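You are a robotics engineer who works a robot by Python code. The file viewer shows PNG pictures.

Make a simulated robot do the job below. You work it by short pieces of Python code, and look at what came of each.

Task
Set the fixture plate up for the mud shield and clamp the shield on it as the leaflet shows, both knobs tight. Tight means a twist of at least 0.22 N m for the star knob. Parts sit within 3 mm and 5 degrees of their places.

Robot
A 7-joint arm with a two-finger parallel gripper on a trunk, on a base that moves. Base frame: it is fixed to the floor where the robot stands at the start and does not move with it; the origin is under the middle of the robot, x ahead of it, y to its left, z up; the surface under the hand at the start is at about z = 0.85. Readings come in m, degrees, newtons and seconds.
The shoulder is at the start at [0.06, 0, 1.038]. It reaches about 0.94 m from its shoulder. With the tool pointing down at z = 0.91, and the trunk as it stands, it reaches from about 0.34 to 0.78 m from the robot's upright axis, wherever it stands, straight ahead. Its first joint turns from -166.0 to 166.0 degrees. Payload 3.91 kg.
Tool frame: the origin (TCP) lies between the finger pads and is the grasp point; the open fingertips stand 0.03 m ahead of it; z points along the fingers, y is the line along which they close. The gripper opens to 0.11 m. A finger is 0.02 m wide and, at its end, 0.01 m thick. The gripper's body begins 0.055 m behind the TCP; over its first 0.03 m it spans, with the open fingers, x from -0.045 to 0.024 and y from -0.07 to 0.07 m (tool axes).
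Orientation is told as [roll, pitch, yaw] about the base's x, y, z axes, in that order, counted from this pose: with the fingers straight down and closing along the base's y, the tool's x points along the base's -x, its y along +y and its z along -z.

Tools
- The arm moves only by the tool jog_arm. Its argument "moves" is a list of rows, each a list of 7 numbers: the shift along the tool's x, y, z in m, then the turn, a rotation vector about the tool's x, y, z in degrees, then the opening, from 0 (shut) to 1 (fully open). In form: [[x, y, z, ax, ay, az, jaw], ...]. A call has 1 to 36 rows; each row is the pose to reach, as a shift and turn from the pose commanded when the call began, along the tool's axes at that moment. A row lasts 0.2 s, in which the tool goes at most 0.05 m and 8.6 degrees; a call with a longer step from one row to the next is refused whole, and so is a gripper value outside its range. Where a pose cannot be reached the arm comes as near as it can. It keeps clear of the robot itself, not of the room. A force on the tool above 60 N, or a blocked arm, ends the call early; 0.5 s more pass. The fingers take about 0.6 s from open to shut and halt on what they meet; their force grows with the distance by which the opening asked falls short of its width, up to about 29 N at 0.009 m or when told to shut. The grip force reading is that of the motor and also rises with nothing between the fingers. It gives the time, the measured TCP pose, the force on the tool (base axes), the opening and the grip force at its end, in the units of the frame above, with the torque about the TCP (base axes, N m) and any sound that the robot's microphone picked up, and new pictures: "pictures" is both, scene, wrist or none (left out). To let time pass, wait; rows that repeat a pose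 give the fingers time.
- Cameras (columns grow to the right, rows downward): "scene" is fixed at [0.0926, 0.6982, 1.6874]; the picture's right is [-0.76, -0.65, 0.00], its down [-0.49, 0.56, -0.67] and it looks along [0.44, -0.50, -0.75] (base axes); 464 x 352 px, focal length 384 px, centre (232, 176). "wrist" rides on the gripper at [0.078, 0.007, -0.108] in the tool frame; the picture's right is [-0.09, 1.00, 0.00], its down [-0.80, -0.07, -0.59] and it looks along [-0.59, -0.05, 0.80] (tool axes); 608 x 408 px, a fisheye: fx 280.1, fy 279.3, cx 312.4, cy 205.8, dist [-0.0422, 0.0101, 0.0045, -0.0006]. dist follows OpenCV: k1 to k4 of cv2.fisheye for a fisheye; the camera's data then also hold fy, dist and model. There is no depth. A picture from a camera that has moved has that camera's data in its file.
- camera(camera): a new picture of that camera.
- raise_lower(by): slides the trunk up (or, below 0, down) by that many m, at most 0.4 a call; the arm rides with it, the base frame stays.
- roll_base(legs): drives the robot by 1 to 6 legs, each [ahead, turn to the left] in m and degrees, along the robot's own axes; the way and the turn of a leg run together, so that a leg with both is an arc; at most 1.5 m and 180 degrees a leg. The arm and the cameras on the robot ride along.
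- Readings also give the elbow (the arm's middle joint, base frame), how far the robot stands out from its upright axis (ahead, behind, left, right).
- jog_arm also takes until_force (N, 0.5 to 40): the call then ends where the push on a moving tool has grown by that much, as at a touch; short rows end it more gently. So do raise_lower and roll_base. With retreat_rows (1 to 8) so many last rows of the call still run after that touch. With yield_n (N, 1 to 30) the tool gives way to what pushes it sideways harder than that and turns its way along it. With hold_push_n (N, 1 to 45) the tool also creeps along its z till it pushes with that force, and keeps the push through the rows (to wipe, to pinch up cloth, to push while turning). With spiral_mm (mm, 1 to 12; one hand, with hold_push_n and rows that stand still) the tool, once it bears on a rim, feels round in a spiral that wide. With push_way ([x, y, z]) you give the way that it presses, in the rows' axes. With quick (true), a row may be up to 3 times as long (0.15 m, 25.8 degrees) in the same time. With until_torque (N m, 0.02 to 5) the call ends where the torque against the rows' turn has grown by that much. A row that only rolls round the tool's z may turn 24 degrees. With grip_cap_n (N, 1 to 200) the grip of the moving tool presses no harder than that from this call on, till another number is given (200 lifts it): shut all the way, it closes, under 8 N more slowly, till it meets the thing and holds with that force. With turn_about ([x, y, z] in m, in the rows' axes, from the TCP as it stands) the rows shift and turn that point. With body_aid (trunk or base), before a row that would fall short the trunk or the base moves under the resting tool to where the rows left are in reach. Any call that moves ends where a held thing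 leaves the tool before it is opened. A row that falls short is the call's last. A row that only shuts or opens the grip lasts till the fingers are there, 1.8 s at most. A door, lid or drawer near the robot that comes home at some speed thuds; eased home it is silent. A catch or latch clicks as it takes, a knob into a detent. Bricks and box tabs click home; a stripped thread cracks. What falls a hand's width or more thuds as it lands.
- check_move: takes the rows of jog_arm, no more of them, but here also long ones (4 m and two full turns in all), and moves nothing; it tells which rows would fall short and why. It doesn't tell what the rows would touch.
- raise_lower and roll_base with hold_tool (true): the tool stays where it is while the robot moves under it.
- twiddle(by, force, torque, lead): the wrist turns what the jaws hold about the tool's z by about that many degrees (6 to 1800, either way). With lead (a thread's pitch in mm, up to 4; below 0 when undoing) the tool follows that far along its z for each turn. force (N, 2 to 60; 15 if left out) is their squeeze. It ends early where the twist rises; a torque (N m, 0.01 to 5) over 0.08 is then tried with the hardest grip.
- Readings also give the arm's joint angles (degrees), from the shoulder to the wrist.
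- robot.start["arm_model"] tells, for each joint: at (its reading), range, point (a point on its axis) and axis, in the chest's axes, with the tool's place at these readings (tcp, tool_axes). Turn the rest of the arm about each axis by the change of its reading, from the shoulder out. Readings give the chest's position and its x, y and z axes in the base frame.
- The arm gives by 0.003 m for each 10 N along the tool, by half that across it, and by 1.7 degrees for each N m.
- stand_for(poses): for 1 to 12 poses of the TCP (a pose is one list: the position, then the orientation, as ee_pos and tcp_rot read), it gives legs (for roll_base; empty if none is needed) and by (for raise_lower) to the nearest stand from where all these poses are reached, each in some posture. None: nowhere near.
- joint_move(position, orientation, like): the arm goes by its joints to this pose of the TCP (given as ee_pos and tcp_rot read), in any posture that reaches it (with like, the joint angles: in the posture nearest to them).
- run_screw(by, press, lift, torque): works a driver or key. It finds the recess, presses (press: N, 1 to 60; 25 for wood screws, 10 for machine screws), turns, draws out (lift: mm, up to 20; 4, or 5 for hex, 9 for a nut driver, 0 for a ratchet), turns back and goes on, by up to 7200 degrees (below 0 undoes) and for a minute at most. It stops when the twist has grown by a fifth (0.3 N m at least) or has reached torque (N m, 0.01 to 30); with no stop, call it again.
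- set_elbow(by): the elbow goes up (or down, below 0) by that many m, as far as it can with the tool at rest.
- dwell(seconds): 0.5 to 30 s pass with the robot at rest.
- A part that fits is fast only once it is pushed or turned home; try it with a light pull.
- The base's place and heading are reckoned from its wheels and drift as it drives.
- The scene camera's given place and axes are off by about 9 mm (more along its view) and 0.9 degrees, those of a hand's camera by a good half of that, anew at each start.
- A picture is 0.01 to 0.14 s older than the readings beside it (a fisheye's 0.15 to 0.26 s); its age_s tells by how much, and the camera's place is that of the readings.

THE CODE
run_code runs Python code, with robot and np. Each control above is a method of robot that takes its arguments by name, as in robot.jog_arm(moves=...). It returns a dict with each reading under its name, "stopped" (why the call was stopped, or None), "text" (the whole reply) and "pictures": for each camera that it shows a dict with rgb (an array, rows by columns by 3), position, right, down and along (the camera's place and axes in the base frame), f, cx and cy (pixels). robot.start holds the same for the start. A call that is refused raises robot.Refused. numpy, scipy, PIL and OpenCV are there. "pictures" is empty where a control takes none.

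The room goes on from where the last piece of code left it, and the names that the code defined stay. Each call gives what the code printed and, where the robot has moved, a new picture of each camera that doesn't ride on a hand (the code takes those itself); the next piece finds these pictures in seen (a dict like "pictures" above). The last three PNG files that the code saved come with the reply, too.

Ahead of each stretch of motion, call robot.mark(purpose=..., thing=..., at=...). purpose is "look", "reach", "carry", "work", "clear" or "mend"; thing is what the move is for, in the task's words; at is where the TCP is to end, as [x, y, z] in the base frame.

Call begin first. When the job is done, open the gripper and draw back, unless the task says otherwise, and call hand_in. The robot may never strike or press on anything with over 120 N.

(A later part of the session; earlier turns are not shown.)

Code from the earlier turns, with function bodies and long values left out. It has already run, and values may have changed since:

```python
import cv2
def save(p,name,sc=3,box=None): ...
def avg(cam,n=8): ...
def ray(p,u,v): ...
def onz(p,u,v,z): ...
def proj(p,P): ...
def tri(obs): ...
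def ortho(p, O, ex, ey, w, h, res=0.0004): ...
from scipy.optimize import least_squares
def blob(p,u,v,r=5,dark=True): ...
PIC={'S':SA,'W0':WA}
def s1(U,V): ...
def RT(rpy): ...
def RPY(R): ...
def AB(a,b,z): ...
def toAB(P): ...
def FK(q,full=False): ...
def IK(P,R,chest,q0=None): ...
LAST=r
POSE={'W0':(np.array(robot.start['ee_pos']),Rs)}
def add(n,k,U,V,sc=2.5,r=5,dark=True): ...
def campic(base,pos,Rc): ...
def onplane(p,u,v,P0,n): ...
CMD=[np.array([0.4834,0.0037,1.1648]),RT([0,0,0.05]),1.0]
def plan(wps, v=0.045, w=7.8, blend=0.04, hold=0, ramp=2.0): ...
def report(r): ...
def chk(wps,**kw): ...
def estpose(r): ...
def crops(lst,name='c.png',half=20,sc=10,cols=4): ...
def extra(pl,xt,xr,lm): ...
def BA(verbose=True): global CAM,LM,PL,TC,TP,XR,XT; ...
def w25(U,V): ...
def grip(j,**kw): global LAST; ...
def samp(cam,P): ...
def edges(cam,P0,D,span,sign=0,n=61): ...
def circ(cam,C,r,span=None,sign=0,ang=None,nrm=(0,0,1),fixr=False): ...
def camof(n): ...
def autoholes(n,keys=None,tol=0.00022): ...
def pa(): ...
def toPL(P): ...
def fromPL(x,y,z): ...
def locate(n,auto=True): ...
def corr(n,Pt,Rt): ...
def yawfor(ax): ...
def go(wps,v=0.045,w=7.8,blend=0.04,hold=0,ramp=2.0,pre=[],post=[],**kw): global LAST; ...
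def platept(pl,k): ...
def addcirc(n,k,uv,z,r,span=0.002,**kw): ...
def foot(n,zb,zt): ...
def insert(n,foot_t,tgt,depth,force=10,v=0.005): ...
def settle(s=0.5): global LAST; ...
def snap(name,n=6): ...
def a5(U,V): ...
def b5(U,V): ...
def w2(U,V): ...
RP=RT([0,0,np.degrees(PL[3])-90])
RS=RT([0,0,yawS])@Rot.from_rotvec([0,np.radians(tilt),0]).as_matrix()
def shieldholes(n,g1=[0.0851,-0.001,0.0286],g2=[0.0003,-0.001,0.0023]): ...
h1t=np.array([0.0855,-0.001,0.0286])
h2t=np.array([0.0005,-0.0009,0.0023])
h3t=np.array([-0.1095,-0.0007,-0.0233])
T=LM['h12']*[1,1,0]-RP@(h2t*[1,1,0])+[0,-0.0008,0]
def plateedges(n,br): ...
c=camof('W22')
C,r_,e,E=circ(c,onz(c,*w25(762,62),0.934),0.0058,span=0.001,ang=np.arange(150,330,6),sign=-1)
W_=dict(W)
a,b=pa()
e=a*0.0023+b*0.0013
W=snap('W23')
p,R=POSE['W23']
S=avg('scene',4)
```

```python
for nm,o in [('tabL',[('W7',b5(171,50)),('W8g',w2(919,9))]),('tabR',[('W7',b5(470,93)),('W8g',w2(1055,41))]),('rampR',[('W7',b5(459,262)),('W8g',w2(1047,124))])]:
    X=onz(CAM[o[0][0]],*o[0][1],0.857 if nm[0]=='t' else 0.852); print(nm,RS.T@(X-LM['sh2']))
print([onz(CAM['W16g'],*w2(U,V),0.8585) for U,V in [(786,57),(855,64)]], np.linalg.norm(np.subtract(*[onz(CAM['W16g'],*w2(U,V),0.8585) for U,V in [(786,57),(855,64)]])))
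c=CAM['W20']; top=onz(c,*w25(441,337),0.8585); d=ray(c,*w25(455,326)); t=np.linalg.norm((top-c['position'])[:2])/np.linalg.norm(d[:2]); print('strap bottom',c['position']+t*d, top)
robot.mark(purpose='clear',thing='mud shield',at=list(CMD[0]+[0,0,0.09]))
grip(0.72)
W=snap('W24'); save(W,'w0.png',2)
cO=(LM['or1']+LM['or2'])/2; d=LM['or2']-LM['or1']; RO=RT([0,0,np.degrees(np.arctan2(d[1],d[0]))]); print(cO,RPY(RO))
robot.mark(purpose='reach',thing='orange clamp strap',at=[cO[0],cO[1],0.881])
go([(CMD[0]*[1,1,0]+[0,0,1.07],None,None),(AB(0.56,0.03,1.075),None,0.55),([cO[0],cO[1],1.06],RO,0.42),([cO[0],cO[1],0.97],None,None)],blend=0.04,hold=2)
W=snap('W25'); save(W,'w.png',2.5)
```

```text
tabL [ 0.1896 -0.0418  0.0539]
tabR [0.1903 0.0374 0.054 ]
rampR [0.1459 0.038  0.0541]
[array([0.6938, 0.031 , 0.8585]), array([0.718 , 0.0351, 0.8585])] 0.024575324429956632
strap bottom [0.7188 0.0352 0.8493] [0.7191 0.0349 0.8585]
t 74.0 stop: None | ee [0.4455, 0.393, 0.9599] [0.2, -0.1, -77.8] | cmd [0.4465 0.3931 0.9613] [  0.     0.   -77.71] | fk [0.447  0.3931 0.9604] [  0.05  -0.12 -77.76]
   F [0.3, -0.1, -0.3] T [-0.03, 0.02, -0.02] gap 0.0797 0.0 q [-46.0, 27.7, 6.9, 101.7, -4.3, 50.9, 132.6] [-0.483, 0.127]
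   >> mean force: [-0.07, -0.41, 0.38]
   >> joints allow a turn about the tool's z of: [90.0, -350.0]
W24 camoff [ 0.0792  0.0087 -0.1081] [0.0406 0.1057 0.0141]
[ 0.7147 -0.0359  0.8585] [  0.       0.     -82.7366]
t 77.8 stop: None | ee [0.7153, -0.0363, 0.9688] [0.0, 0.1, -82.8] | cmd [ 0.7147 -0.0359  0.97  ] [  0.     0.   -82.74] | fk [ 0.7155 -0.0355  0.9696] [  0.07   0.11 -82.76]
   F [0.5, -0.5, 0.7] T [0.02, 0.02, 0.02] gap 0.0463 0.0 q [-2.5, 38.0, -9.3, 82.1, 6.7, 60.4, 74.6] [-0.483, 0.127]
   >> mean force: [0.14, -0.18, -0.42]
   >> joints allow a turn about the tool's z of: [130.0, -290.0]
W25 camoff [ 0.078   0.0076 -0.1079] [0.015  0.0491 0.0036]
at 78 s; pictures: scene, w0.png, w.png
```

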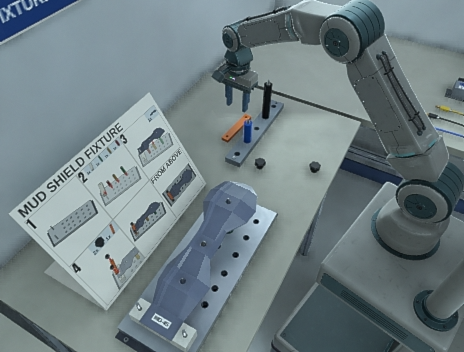

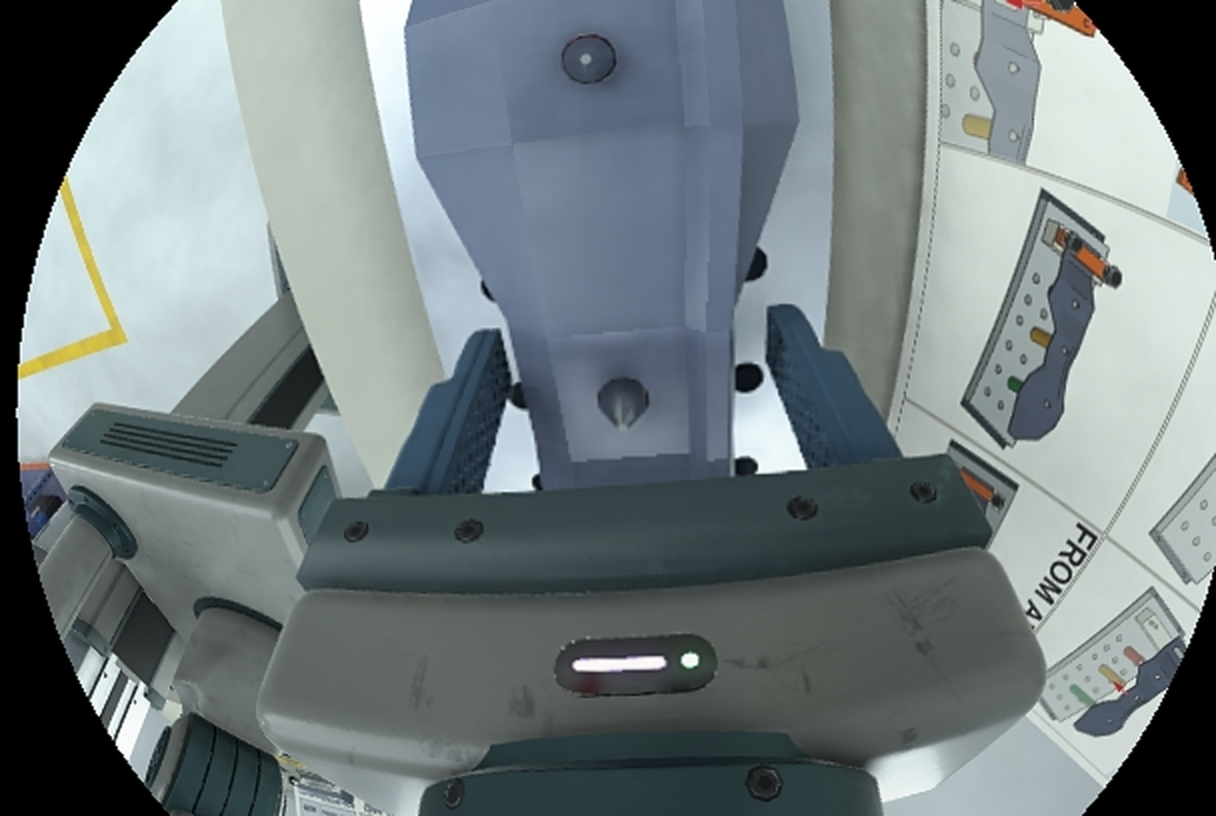

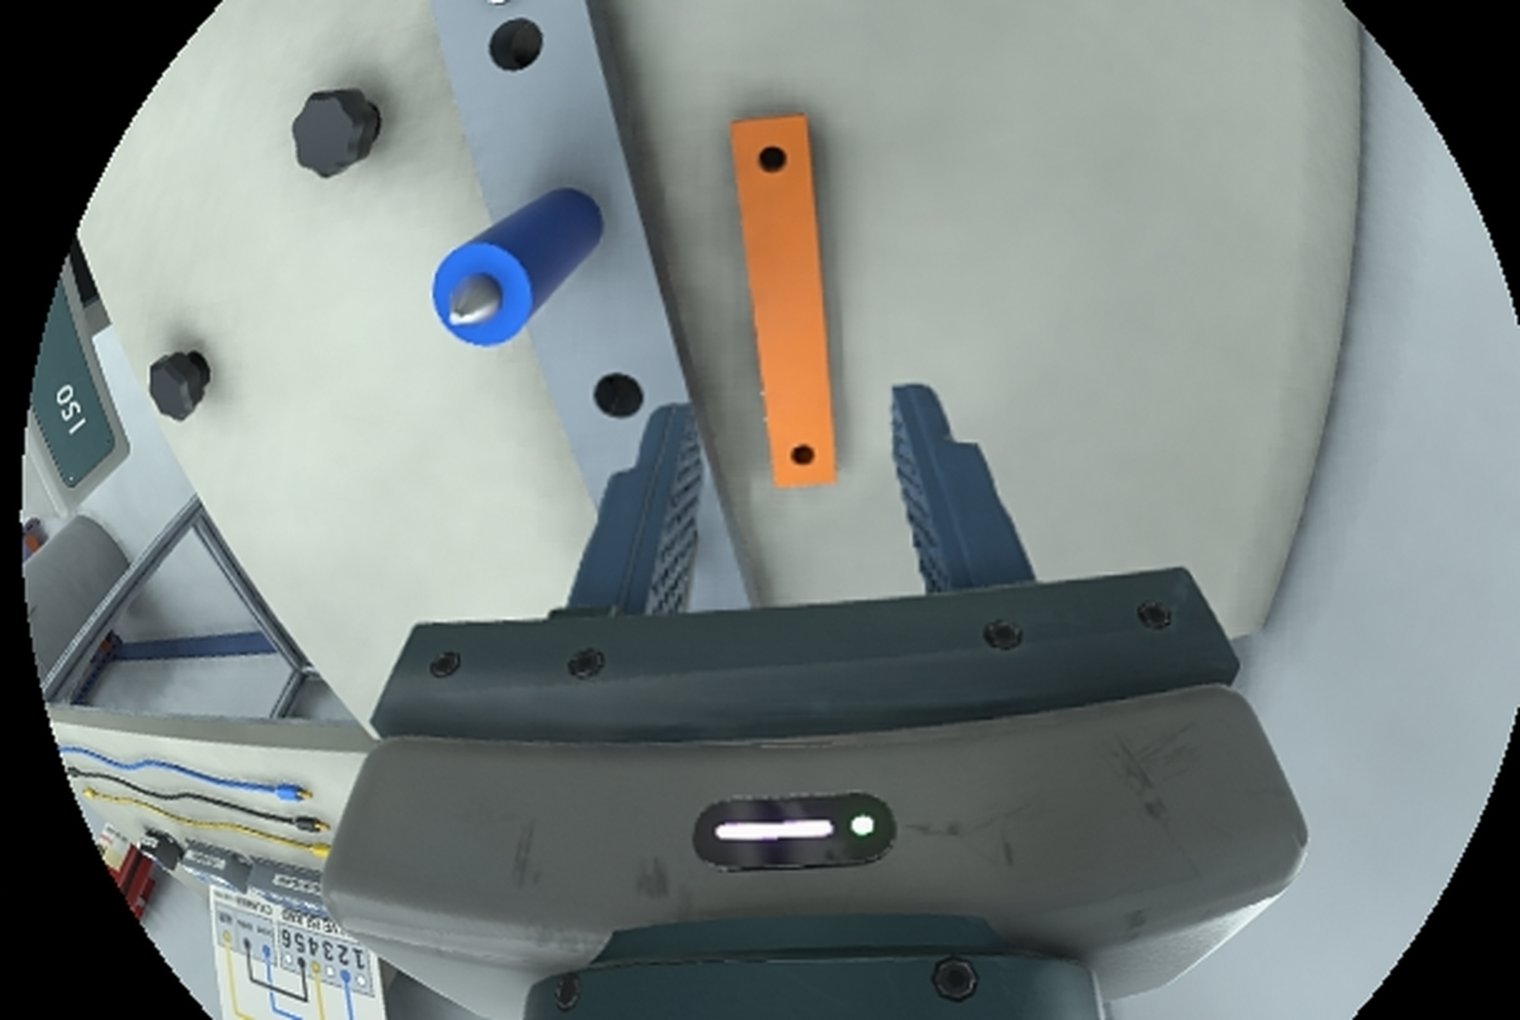

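```python
addcirc('W25','or1',w25(772,158),0.8585,0.0045,span=0.0012); addcirc('W25','or2',w25(803,454),0.8585,0.0045,span=0.0012); addcirc('W25','pb',w25(483,293),LM['pb'][2],0.013)
p,R=locate('W25',False)
P,R=corr('W25',np.array([cO[0],cO[1],0.881]),RO)
go([(P,R,0.36)],v=0.025,ramp=3,hold=2)
W=snap('W26'); save(W,'w0.png',2)
addcirc('W26','or1',proj(camof('W26'),LM['or1']),0.8585,0.0045,span=0.002); addcirc('W26','pb',proj(camof('W26'),LM['pb']),LM['pb'][2],0.013)
p,R=locate('W26',False); print(R.T@(LM['or1']-p),R.T@(LM['or2']-p))
```

```text
W25 or1 [0.7079 0.0196 0.8585] 4.32 0.019
W25 or2 [ 0.7222 -0.0917  0.8585] 4.37 0.005
W25 pb [0.6412 0.0002 0.9388] 13.01 0.069
W25 located [ 0.7152 -0.0359  0.9686] [  0.01   0.11 -82.8 ] d [-0.2 -0.1 -0.7] [ 0.    0.03 -0.01] rms 0.02970680225377588 3
t 79.6 stop: None | ee [0.7134, -0.0354, 0.8811] [-0.1, 0.1, -82.8] | cmd [ 0.7143 -0.0359  0.8824] [ -0.01  -0.11 -82.68] | fk [ 0.7136 -0.0353  0.8827] [ -0.05   0.16 -82.75]
   F [0.3, 0.0, 0.8] T [0.03, 0.02, 0.0] gap 0.0392 0.0 q [-2.2, 44.4, -8.7, 86.1, 8.1, 50.2, 73.5] [-0.483, 0.127]
   >> mean force: [-0.39, -0.28, -0.44]
   >> joints allow a turn about the tool's z of: [130.0, -290.0]
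W26 camoff [ 0.0779  0.0087 -0.1076] [-0.0538 -0.0137  0.0858]
W26 or1 [0.7076 0.0199 0.8585] 4.5 0.035
W26 pb [0.6409 0.0004 0.9388] 13.06 0.054
W26 located [ 0.7136 -0.0357  0.8818] [ -0.06   0.11 -82.79] d [ 0.  -0.4 -0.3] [-0.02 -0.01 -0.02] rms 0.015360562279218743 2
[0.0555 0.0011 0.0234] [-0.0563  0.0012  0.0232]
at 80 s; pictures: scene, w0.png
```

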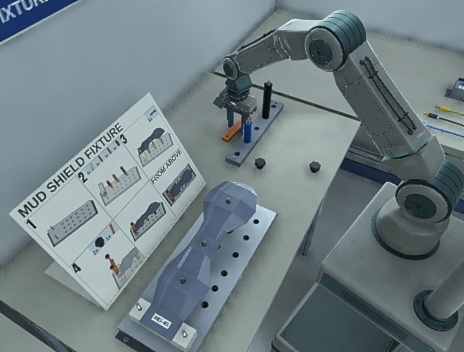

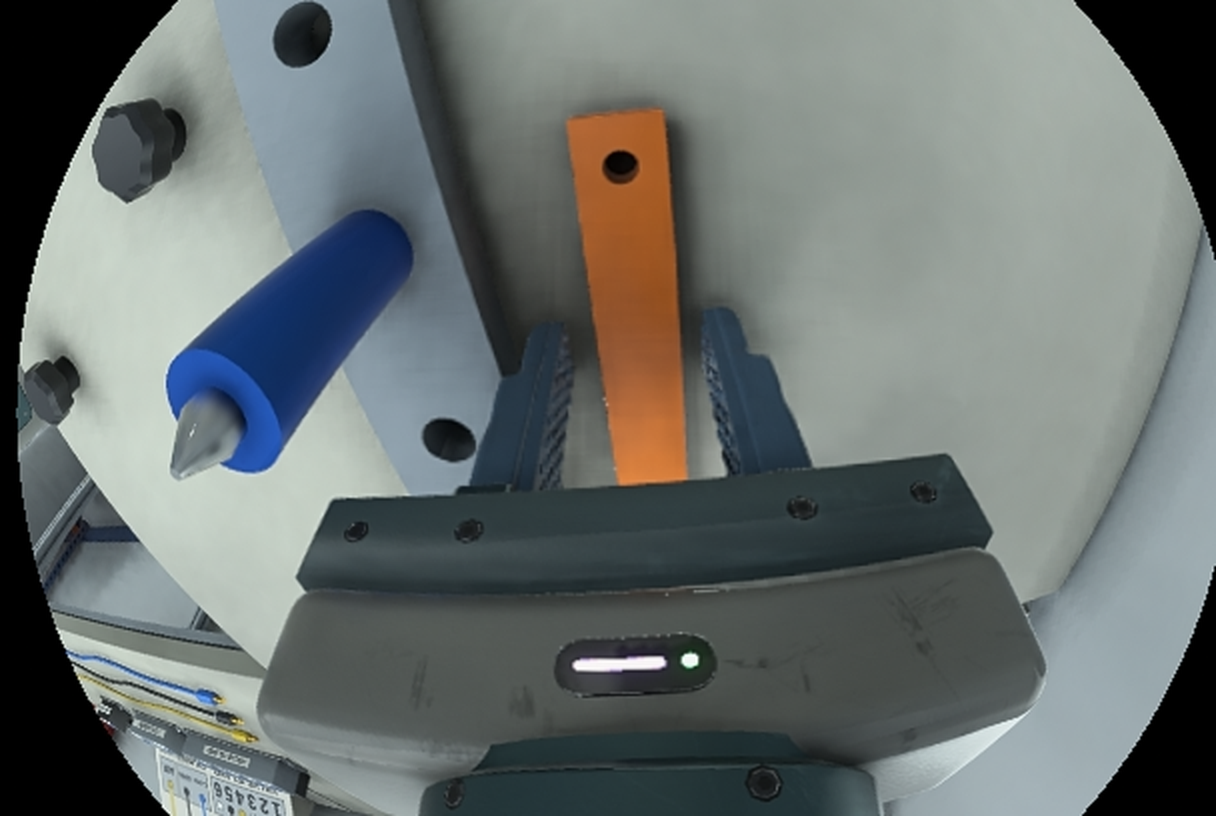

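```python
grip(0.0)
def strap(n,zt=0.0233):
    tc=campic(PIC[n],XT,XR); Ch,rh,e,Eh=circ(tc,[0.0555,0,zt],0.0045,span=0.0015); print('hole',Ch,rh,e); sl=[]
    for sy in(-1,1):
        xs=np.linspace(0.066,0.012,30); E2,g=edges(tc,np.c_[xs,np.full(30,sy*0.012),np.full(30,zt)],np.tile([0,1.,0],(30,1)),0.002); pf=np.polyfit(E2[:,0],E2[:,1],1); print(sy,pf,np.degrees(pf[0]),np.std(E2[:,1]-np.polyval(pf,E2[:,0]))); sl.append(pf[0])
    return Ch,np.mean(sl)
W=snap('W26g'); Ch,sl=strap('W26g')
if 0.02<LAST['finger_gap']<0.027:
    ax=np.array([1,sl,0]); Rt=RT([0,0,yawfor(ax)]); hb=np.array([Ch[0],Ch[1],0.0333]); Pt=fromPL(-0.056,0.1682,0.054+0.008)-Rt@hb; print(Pt,RPY(Rt))
    robot.mark(purpose='carry',thing='orange clamp strap',at=[Pt[0],Pt[1],0.938])
    go([(CMD[0]*[1,1,0]+[0,0,1.06],None,None),(AB(0.56,0.06,1.075),RT([0,0,-40]),None),(Pt*[1,1,0]+[0,0,1.06],Rt,None),(Pt,None,None)],blend=0.04,ramp=3,hold=2)
    W=snap('W27'); save(W,'w.png',2.5); Ch,sl=strap('W27')
```

```text
t 80.2 stop: None | ee [0.7135, -0.0352, 0.8812] [-0.1, 0.1, -82.8] | cmd [ 0.7143 -0.0359  0.8824] [ -0.01  -0.11 -82.68] | fk [ 0.714  -0.0356  0.8822] [ -0.07   0.08 -82.77]
   F [0.1, 0.2, 0.3] T [-0.01, 0.02, 0.01] gap 0.0233 29.0 q [-2.2, 44.5, -8.7, 86.0, 8.0, 50.2, 73.6] [-0.483, 0.127]
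   >> mean force: [-0.01, -0.06, 0.1]
   >> joints allow a turn about the tool's z of: [130.0, -290.0]
W26g camoff [ 0.078   0.0085 -0.108 ] [-0.0655  0.0262  0.0732]
hole [ 0.0554 -0.0003  0.0233] 0.004497428137966585 7.099574263161627e-05
-1 [-0.002  -0.0121] -0.11477244324401387 0.0001236452400529914
1 [-0.0033  0.0119] -0.1903240976797554 8.544822035916966e-05
[0.4072 0.5569 0.9665] [ 0.      0.     12.1246]
t 85.3 stop: None | ee [0.4082, 0.5573, 0.9645] [-0.2, 0.1, 12.2] | cmd [0.4072 0.5569 0.9665] [ 0.    0.   12.12] | fk [0.4086 0.5575 0.9657] [-0.23  0.12 12.08]
   F [0.2, -0.8, -0.6] T [0.0, 0.0, -0.02] gap 0.0233 28.9 q [-52.4, 45.3, 19.8, 71.3, -15.3, 66.2, 60.9] [-0.483, 0.127]
   >> mean force: [0.07, -0.09, -1.17]
   >> joints allow a turn about the tool's z of: [140.0, -260.0]
W27 camoff [ 0.0755  0.0074 -0.1081] [ 0.0009 -0.0036  0.1006]
hole [ 0.0555 -0.0002  0.0233] 0.004503012468358996 5.031749385961057e-05
-1 [ 0.0027 -0.0123] 0.15476495463191597 0.00010458356415443208
1 [-0.0013  0.0119] -0.0747823781470612 6.492462567214595e-05
at 85 s; pictures: scene, w.png
```

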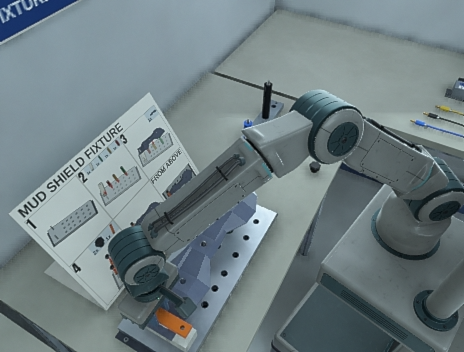

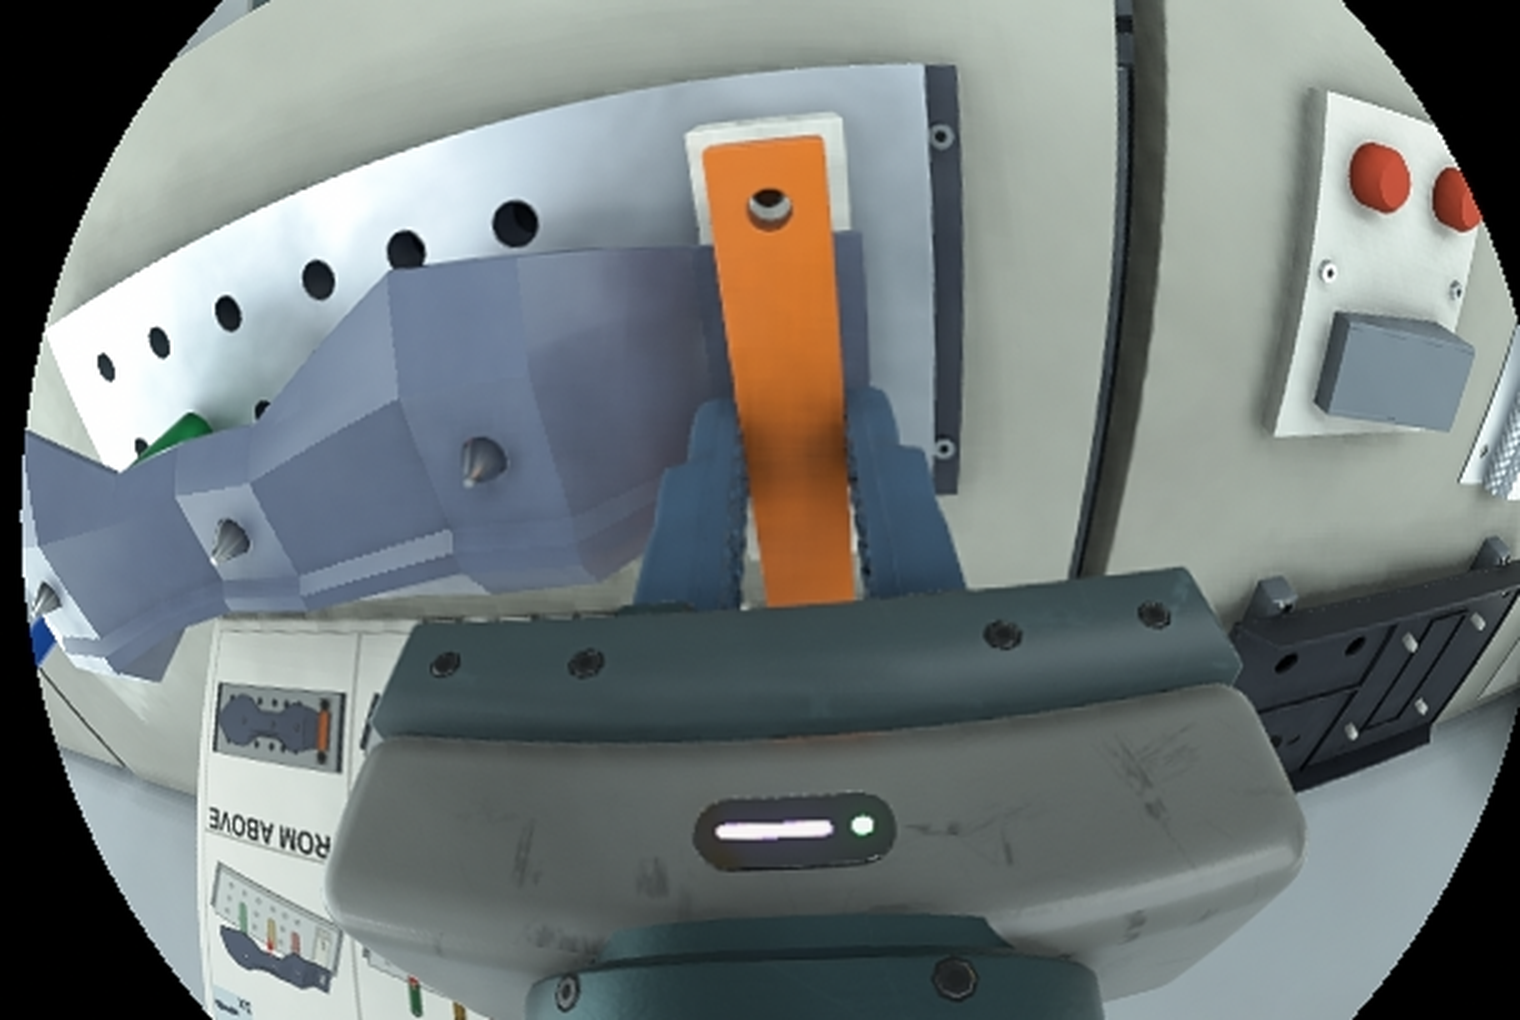

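```python
autoholes('W27',['h00','h02','h03','h04','h05'])
p,R=locate('W27',False)
ax=np.array([1,-0.0015,0]); hb=np.array([Ch[0],Ch[1],0.0333])
print('near',toPL(p+R@hb),'far',toPL(p+R@(hb-ax*0.112)))
c=CAM['W27']; st=fromPL(-0.056,0.1682,0.054)
crops([(W,308,83,proj(c,st+0.00375*np.array([[np.cos(a),np.sin(a),0] for a in np.arange(0,6.28,0.3)])))],sc=18)
# block edges and plate end as checks
a,b=pa()
for n in ['W5','W6','W27']:
    E,g=edges(CAM[n],np.array([fromPL(x,0.222,0) for x in np.linspace(-0.08,0.02,25)]),np.tile(b,(25,1)),0.004); Q=np.array([toPL(e) for e in E]); pf=np.polyfit(Q[:,0],Q[:,1],1); print(n,np.degrees(pf[0]),pf[1],np.std(Q[:,1]-np.polyval(pf,Q[:,0])))
```

```text
[('h00', np.float64(7.99), [0.2, 0.5]), ('h02', np.float64(7.95), [0.2, 1.2]), ('h03', np.float64(7.95), [0.2, 1.6]), ('h04', np.float64(7.8), [0.1, 2.3]), ('h05', np.float64(7.79), [-0.0, 2.8])]
W27 located [0.408  0.5575 0.9665] [-0.3   0.13 12.07] d [-0.5  0.1  1.2] [-0.09  0.   -0.07] rms 0.03346743673185105 5
near [-0.0552  0.1687  0.0622] far [0.0568 0.1684 0.0619]
W5 0.3023467867827177 0.22529300862627338 0.0008158209607963778
W6 0.20929131153539654 0.22340034516857665 0.0007625740973969716
W27 -0.10575787924044561 0.2249010898859925 9.18485646722997e-05
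at 85 s; pictures: c.png
```

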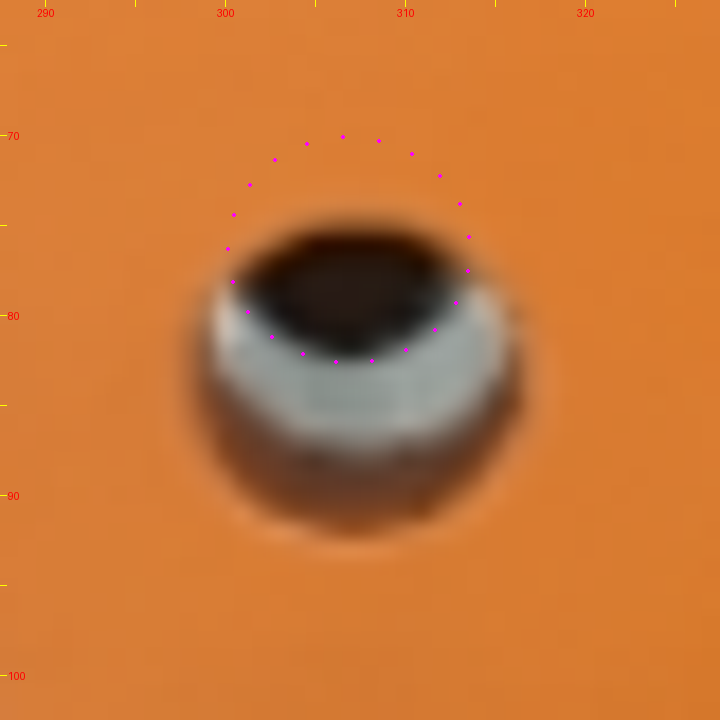

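```python
e=-a*0.0008-b*0.0003
r=go([(CMD[0]+e+[0,0,-0.004],None,None),(CMD[0]+e+[0,0,-0.034],None,None)],v=0.004,ramp=0,blend=0.002,until_force=6)
W=snap('W28'); save(W,'w.png',2.5); autoholes('W28',['h00','h02','h03','h04','h05']); p,R=locate('W28',False)
print('near',toPL(p+R@hb),'far',toPL(p+R@(hb-ax*0.112)))
```

```text
t 87.7 stop: stopped in row 9: the force on the tool changed by as much as was asked; the commanded pose now lies on the row's line, as far along as the tool got | ee [0.4084, 0.5573, 0.9396] [-0.2, 0.2, 12.1] | cmd [0.4065 0.5564 0.9394] [ 0.    0.   12.12] | fk [0.4082 0.5572 0.9393] [-0.21  0.16 12.01]
   F [1.0, -0.3, 2.2] T [-0.01, 0.03, 0.01] gap 0.0233 29.5 q [-52.6, 46.8, 19.2, 73.0, -15.6, 63.0, 61.3] [-0.483, 0.127]
   >> joints allow a turn about the tool's z of: [150.0, -260.0]
   >> stopped in row 9: the force on the tool changed by as much as was asked; the commanded pose now lies on the row's line, as far along as the tool got
W28 camoff [ 0.0765  0.0072 -0.1072] [0.0873 0.0735 0.0481]
[('h00', np.float64(8.09), [1.4, 0.3]), ('h02', np.float64(8.07), [1.4, 0.3]), ('h03', np.float64(8.06), [1.4, 0.4]), ('h04', np.float64(7.86), [1.3, 0.6])]
W28 located [0.4069 0.557  0.9395] [-0.23  0.2  12.03] d [-1.4 -0.2  0.1] [-0.03  0.01 -0.02] rms 0.021067164391573363 4
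near [-0.0565  0.1685  0.0352] far [0.0555 0.1682 0.0348]
at 88 s; pictures: scene, w.png
```

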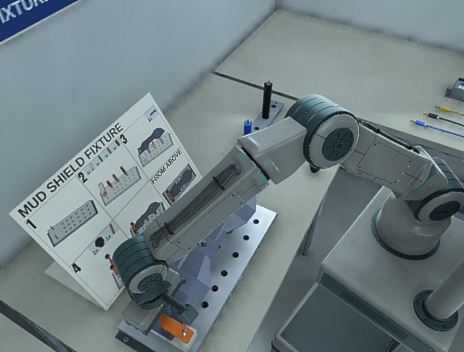

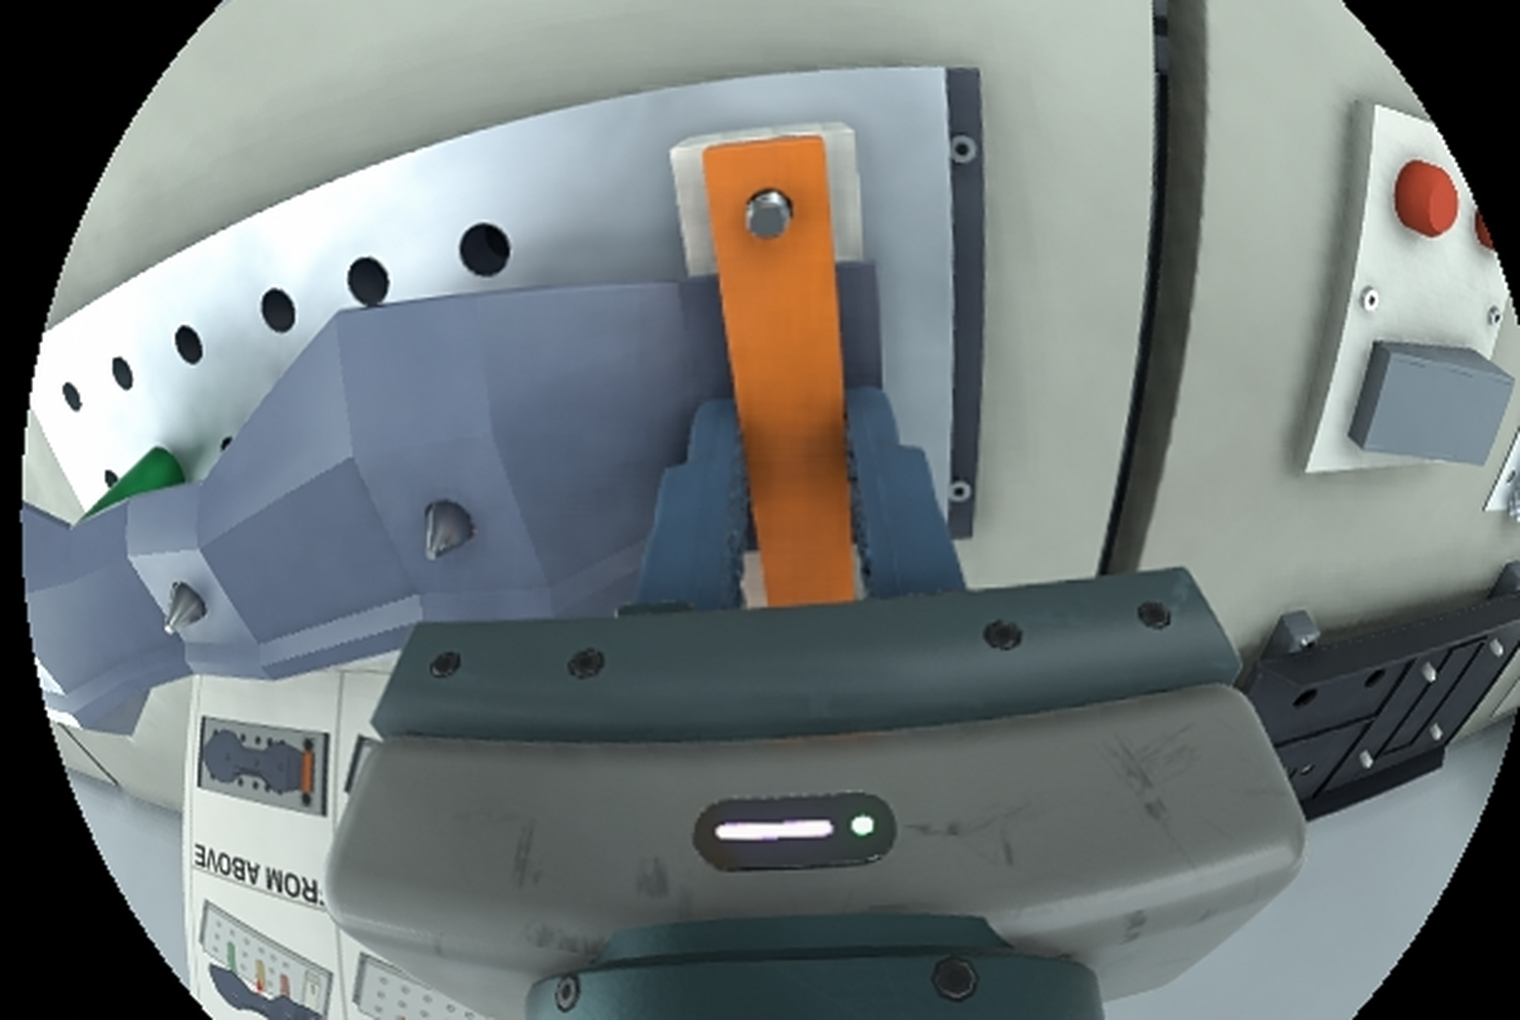

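```python
kB=LM['kB']; kA=LM['kA']
crops([(camof(n),*proj(camof(n),kB)) for n in ['W26','W25','W8g','W19','W20','W4']]+[(camof(n),*proj(camof(n),kA)) for n in ['W16g','W1']],half=30,sc=7)
save(PIC['W17'],'a.png',10,(540,90,608,220))
```

```text
at 88 s; pictures: c.png, a.png
```

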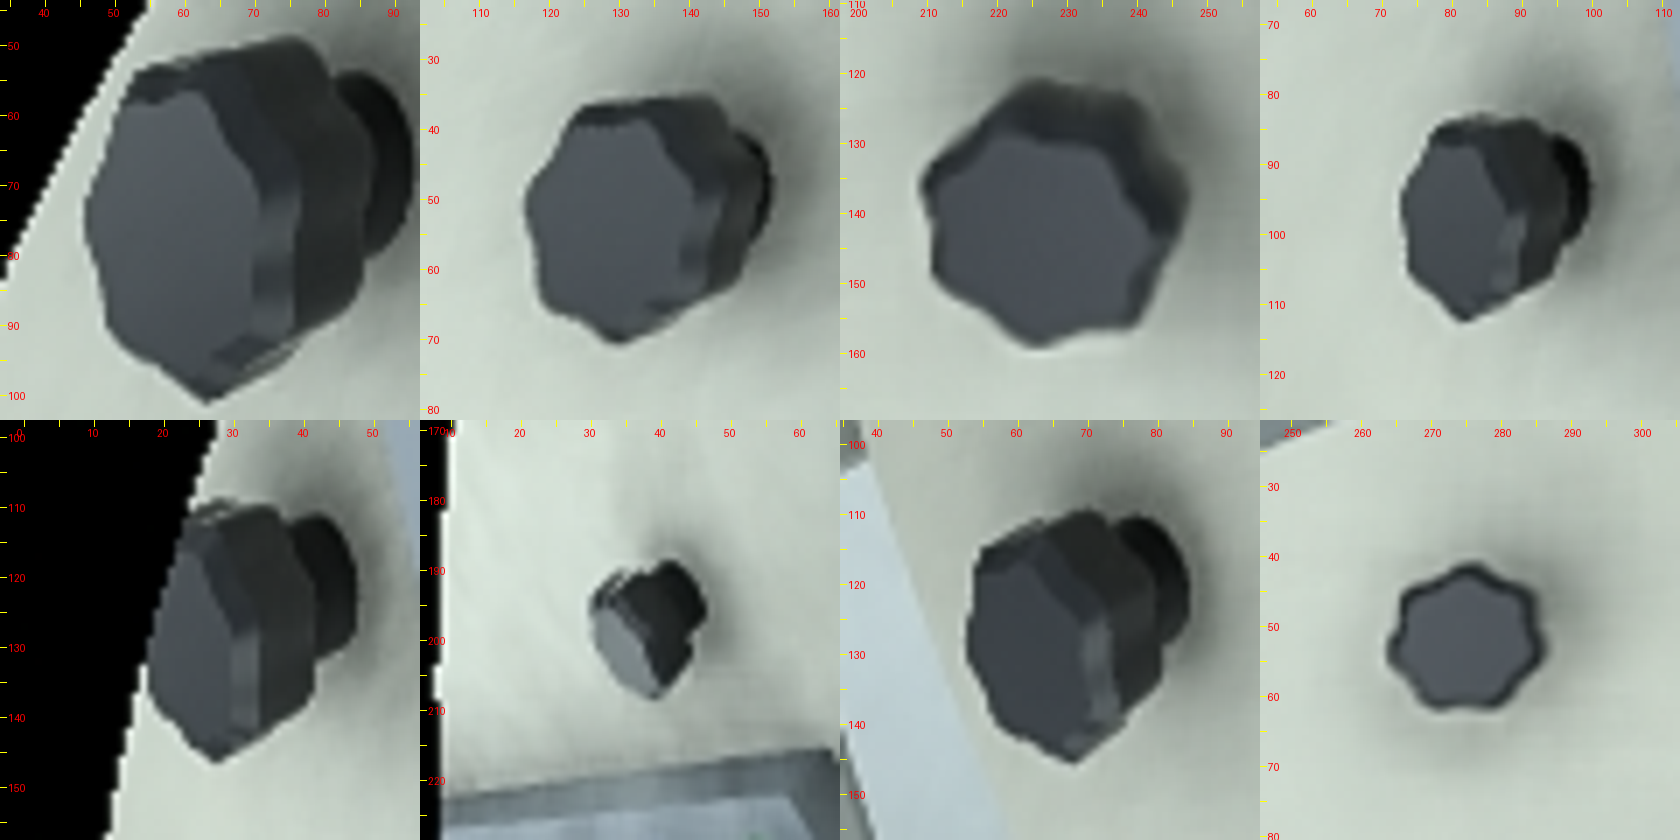

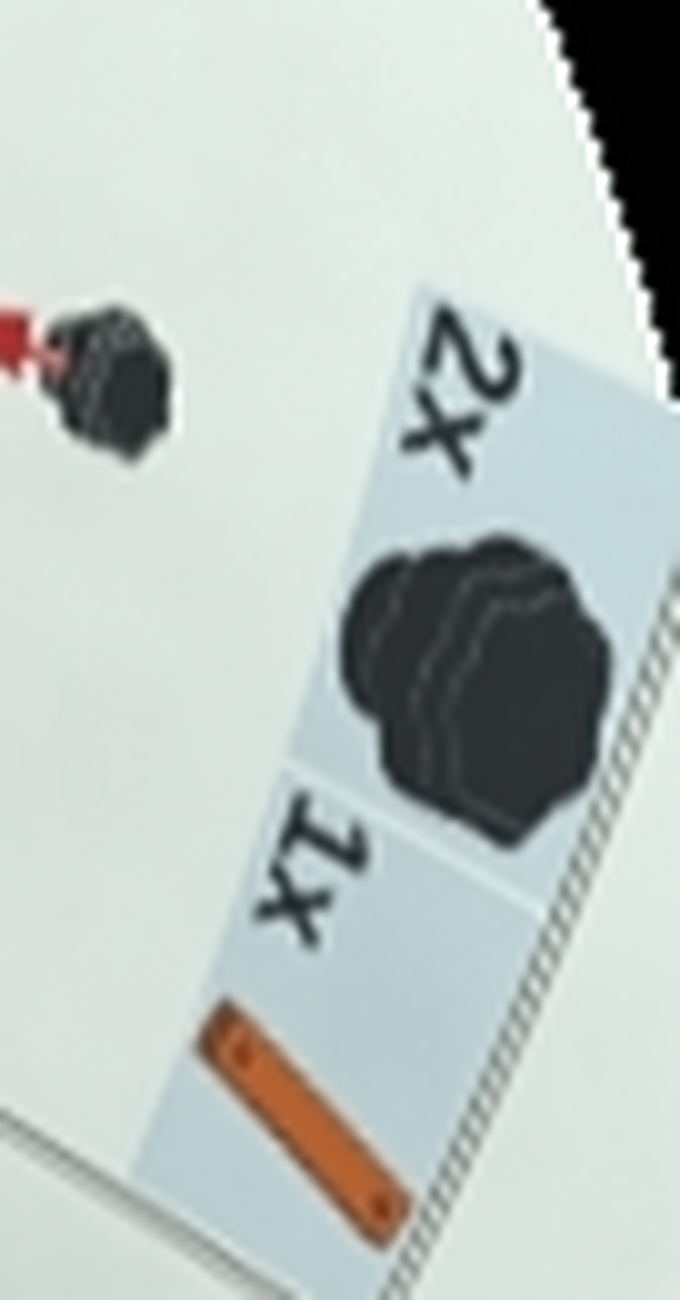

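```python
DIRS=np.array([[np.cos(t),np.sin(t)] for t in np.radians(np.arange(0,360,6))])
def sil(cam,uv,half=40,th=None,up=6):
    g=np.asarray(cam['rgb'],np.float32).max(2); x0,y0=max(int(uv[0])-half,0),max(int(uv[1])-half,0); a=g[y0:y0+2*half,x0:x0+2*half]
    a=cv2.resize(a,None,fx=up,fy=up,interpolation=cv2.INTER_CUBIC); m=(a<(th or 118)).astype(np.uint8)
    cs,_=cv2.findContours(m,cv2.RETR_EXTERNAL,cv2.CHAIN_APPROX_NONE); pt=(float((uv[0]-x0+.5)*up),float((uv[1]-y0+.5)*up))
    c=max(cs,key=lambda c:cv2.pointPolygonTest(c,pt,True))[:,0,:]; return (c+.5)/up-.5+[x0,y0]
def knobpts(C,ph,sh,up=np.array([0,0,1.])):
    # C = centre of top; sh=(R,Rtop,chamfer,head height,hub r,total height)
    t=ph+np.arange(7)[:,None]*2*np.pi/7+np.radians([-4,4])[None]; t=t.ravel(); D=np.c_[np.cos(t),np.sin(t),0*t]; t2=np.arange(0,6.28,0.15); D2=np.c_[np.cos(t2),np.sin(t2),0*t2]
    return C+np.r_[D*sh[1],D*sh[0]-up*sh[2],D*sh[0]-up*sh[3],D2*sh[4]-up*sh[5]]
views={'B':['W26','W25','W8g','W19','W4','W7','W1'],'A':['W16g','W1','W0','W7','W8g','W15','W25']}
SUP={(k,n):(sil(camof(n),proj(camof(n),LM['k'+k]))@DIRS.T).max(0) for k in views for n in views[k]}
def f(x):
    return np.concatenate([(proj(camof(n),knobpts(np.array([*(x[0:2] if k=='B' else x[2:4]),x[4]]),x[5] if k=='B' else x[6],x[7:]))@DIRS.T).max(0)-s for (k,n),s in SUP.items()])
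best=min((least_squares(f,np.r_[kB[:2],kA[:2],0.872,p1,p2,0.016,0.0135,0.003,0.013,0.009,0.025],x_scale=[.001]*5+[.1,.1]+[.001]*6,loss='soft_l1',f_scale=0.5) for p1,p2 in [(0,0),(0.3,0.3),(0.6,0.6),(0.6,0.3),(0.3,0.6)]),key=lambda s:s.cost)
print(best.x,best.cost,np.median(np.abs(best.fun)),np.degrees(best.x[5:7])%(360/7)); KX=best.x
```

```text
[ 0.5547  0.047   0.4254 -0.0471  0.8701  0.9792  0.3211  0.0164  0.0166  0.012   0.0075  0.0142  0.0223] 161.75834993148146 0.4249514966721861 [ 4.6773 18.3965]
at 88 s; pictures: none, as the robot has not moved
```

```python
lo=np.r_[[-np.inf]*7,0.014,0.011,0.001,0.009,0.007,0.02]; hi=np.r_[[np.inf]*7,0.019,0.0155,0.005,0.018,0.012,0.032]
best=min((least_squares(f,np.r_[kB[:2],kA[:2],0.872,p1,p2,0.016,0.0135,0.003,0.013,0.009,0.025],x_scale=[.001]*5+[.1,.1]+[.001]*6,loss='cauchy',f_scale=0.3,bounds=(lo,hi)) for p1 in (0,0.3,0.6) for p2 in (0,0.3,0.6)),key=lambda s:s.cost)
print(best.x,best.cost,np.median(np.abs(best.fun)),np.degrees(best.x[5:7])%(360/7)); KX=best.x
print({k:round(float(np.abs(e).max()),2) for k,e in zip(SUP,best.fun.reshape(len(SUP),-1))})
crops([(camof(n),*proj(camof(n),LM['k'+k]),proj(camof(n),knobpts(np.array([*(KX[0:2] if k=='B' else KX[2:4]),KX[4]]),KX[5] if k=='B' else KX[6],KX[7:]))) for k,n in [('B','W26'),('B','W25'),('B','W8g'),('A','W16g')]],half=30,sc=7)
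```

```text
[ 0.5541  0.0466  0.4256 -0.0471  0.8721  0.0687  0.3161  0.0166  0.0144  0.0025  0.0117  0.0107  0.0254] 48.400572387829044 0.27070557635618187 [ 3.936  18.1128]
{('B', 'W26'): 7.97, ('B', 'W25'): 5.41, ('B', 'W8g'): 5.75, ('B', 'W19'): 4.12, ('B', 'W4'): 2.19, ('B', 'W7'): 4.16, ('B', 'W1'): 0.67, ('A', 'W16g'): 3.39, ('A', 'W1'): 0.44, ('A', 'W0'): 0.51, ('A', 'W7'): 0.58, ('A', 'W8g'): 0.92, ('A', 'W15'): 2.14, ('A', 'W25'): 0.67}
at 88 s; pictures: c.png
```

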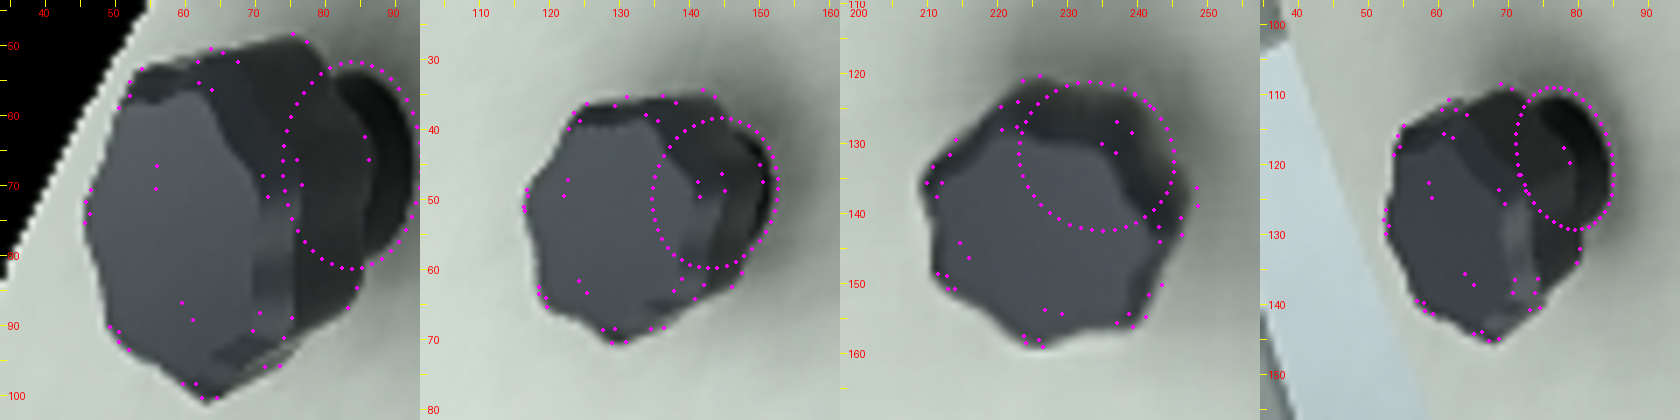

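```python
SH=np.array([0.0163,0.0140,0.0025,0.012,0.0095,0.025])
robot.mark(purpose='clear',thing='orange clamp strap',at=list(CMD[0]+[0,0,0.1]))
grip(0.27)
GB=np.array([KX[0],KX[1],0.885]); RB=RT([0,0,3.9])
robot.mark(purpose='reach',thing='first star knob',at=list(GB))
go([(CMD[0]+[0,0,0.03],None,None),(CMD[0]*[1,1,0]+[0,0,1.06],None,0.35),(AB(0.54,0.02,1.065),RB,0.5),(GB+[0,0,0.12],None,None),(GB+[0,0,0.05],None,None)],blend=0.04,hold=2)
W=snap('W29'); save(W,'w.png',2.5)
def knobfit(cam,C0,ph0,freez=False,hub=False,th=105,dirs=None):
    s=(sil(cam,proj(cam,C0),half=50,th=th)@DIRS.T).max(0); sh=SH.copy()
    m=np.ones(len(DIRS),bool) if dirs is None else dirs
    f=lambda x:((proj(cam,knobpts(np.array([x[0],x[1],x[2] if freez else C0[2]]),x[3],sh))@DIRS.T).max(0)-s)[m]
    r=min((least_squares(f,np.r_[C0,ph0+d],x_scale=[.001]*3+[.1],loss='cauchy',f_scale=0.4) for d in (0,0.3,-0.3)),key=lambda r:r.cost)
    print('knob',r.x[:3],np.degrees(r.x[3])%(360/7),np.median(np.abs(r.fun))); return r.x[:3],r.x[3],(cam,*proj(cam,r.x[:3]),proj(cam,knobpts(r.x[:3],r.x[3],sh)))
C,ph,l=knobfit(camof('W29'),np.array([KX[0],KX[1],0.872]),KX[5]); crops([l],half=35,sc=8)
save(avg('scene',4),'s.png',6,(110,160,290,352))
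```

```text
t 88.5 stop: None | ee [0.4073, 0.5583, 0.9386] [-0.1, 0.0, 12.2] | cmd [0.4065 0.5564 0.9394] [ 0.    0.   12.12] | fk [0.4065 0.5577 0.9392] [ 0.05  0.   12.  ]
   F [0.5, -0.3, 0.2] T [-0.01, 0.04, -0.01] gap 0.0294 0.0 q [-52.7, 46.6, 19.2, 73.4, -15.6, 62.5, 61.5] [-0.483, 0.127]
   >> mean force: [0.31, 0.22, 0.75]
   >> joints allow a turn about the tool's z of: [150.0, -260.0]
t 92.6 stop: None | ee [0.555, 0.0451, 0.9341] [0.0, 0.0, 3.8] | cmd [0.5541 0.0466 0.935 ] [0.  0.  3.9] | fk [0.5548 0.0466 0.9331] [0.05 0.04 3.92]
   F [0.1, -0.3, 0.8] T [0.0, -0.02, -0.02] gap 0.053 0.0 q [-3.2, 20.8, 3.6, 118.8, -1.9, 40.5, 4.1] [-0.483, 0.127]
   >> mean force: [-0.08, 0.41, -0.42]
   >> joints allow a turn about the tool's z of: [230.0, -230.0]
W29 camoff [ 0.0761  0.0067 -0.1088] [-0.0206 -0.0048 -0.0834]
knob [0.5544 0.048  0.872 ] 3.3989424737219838 0.28866624406449226
at 93 s; pictures: scene, w.png, c.png, s.png
```

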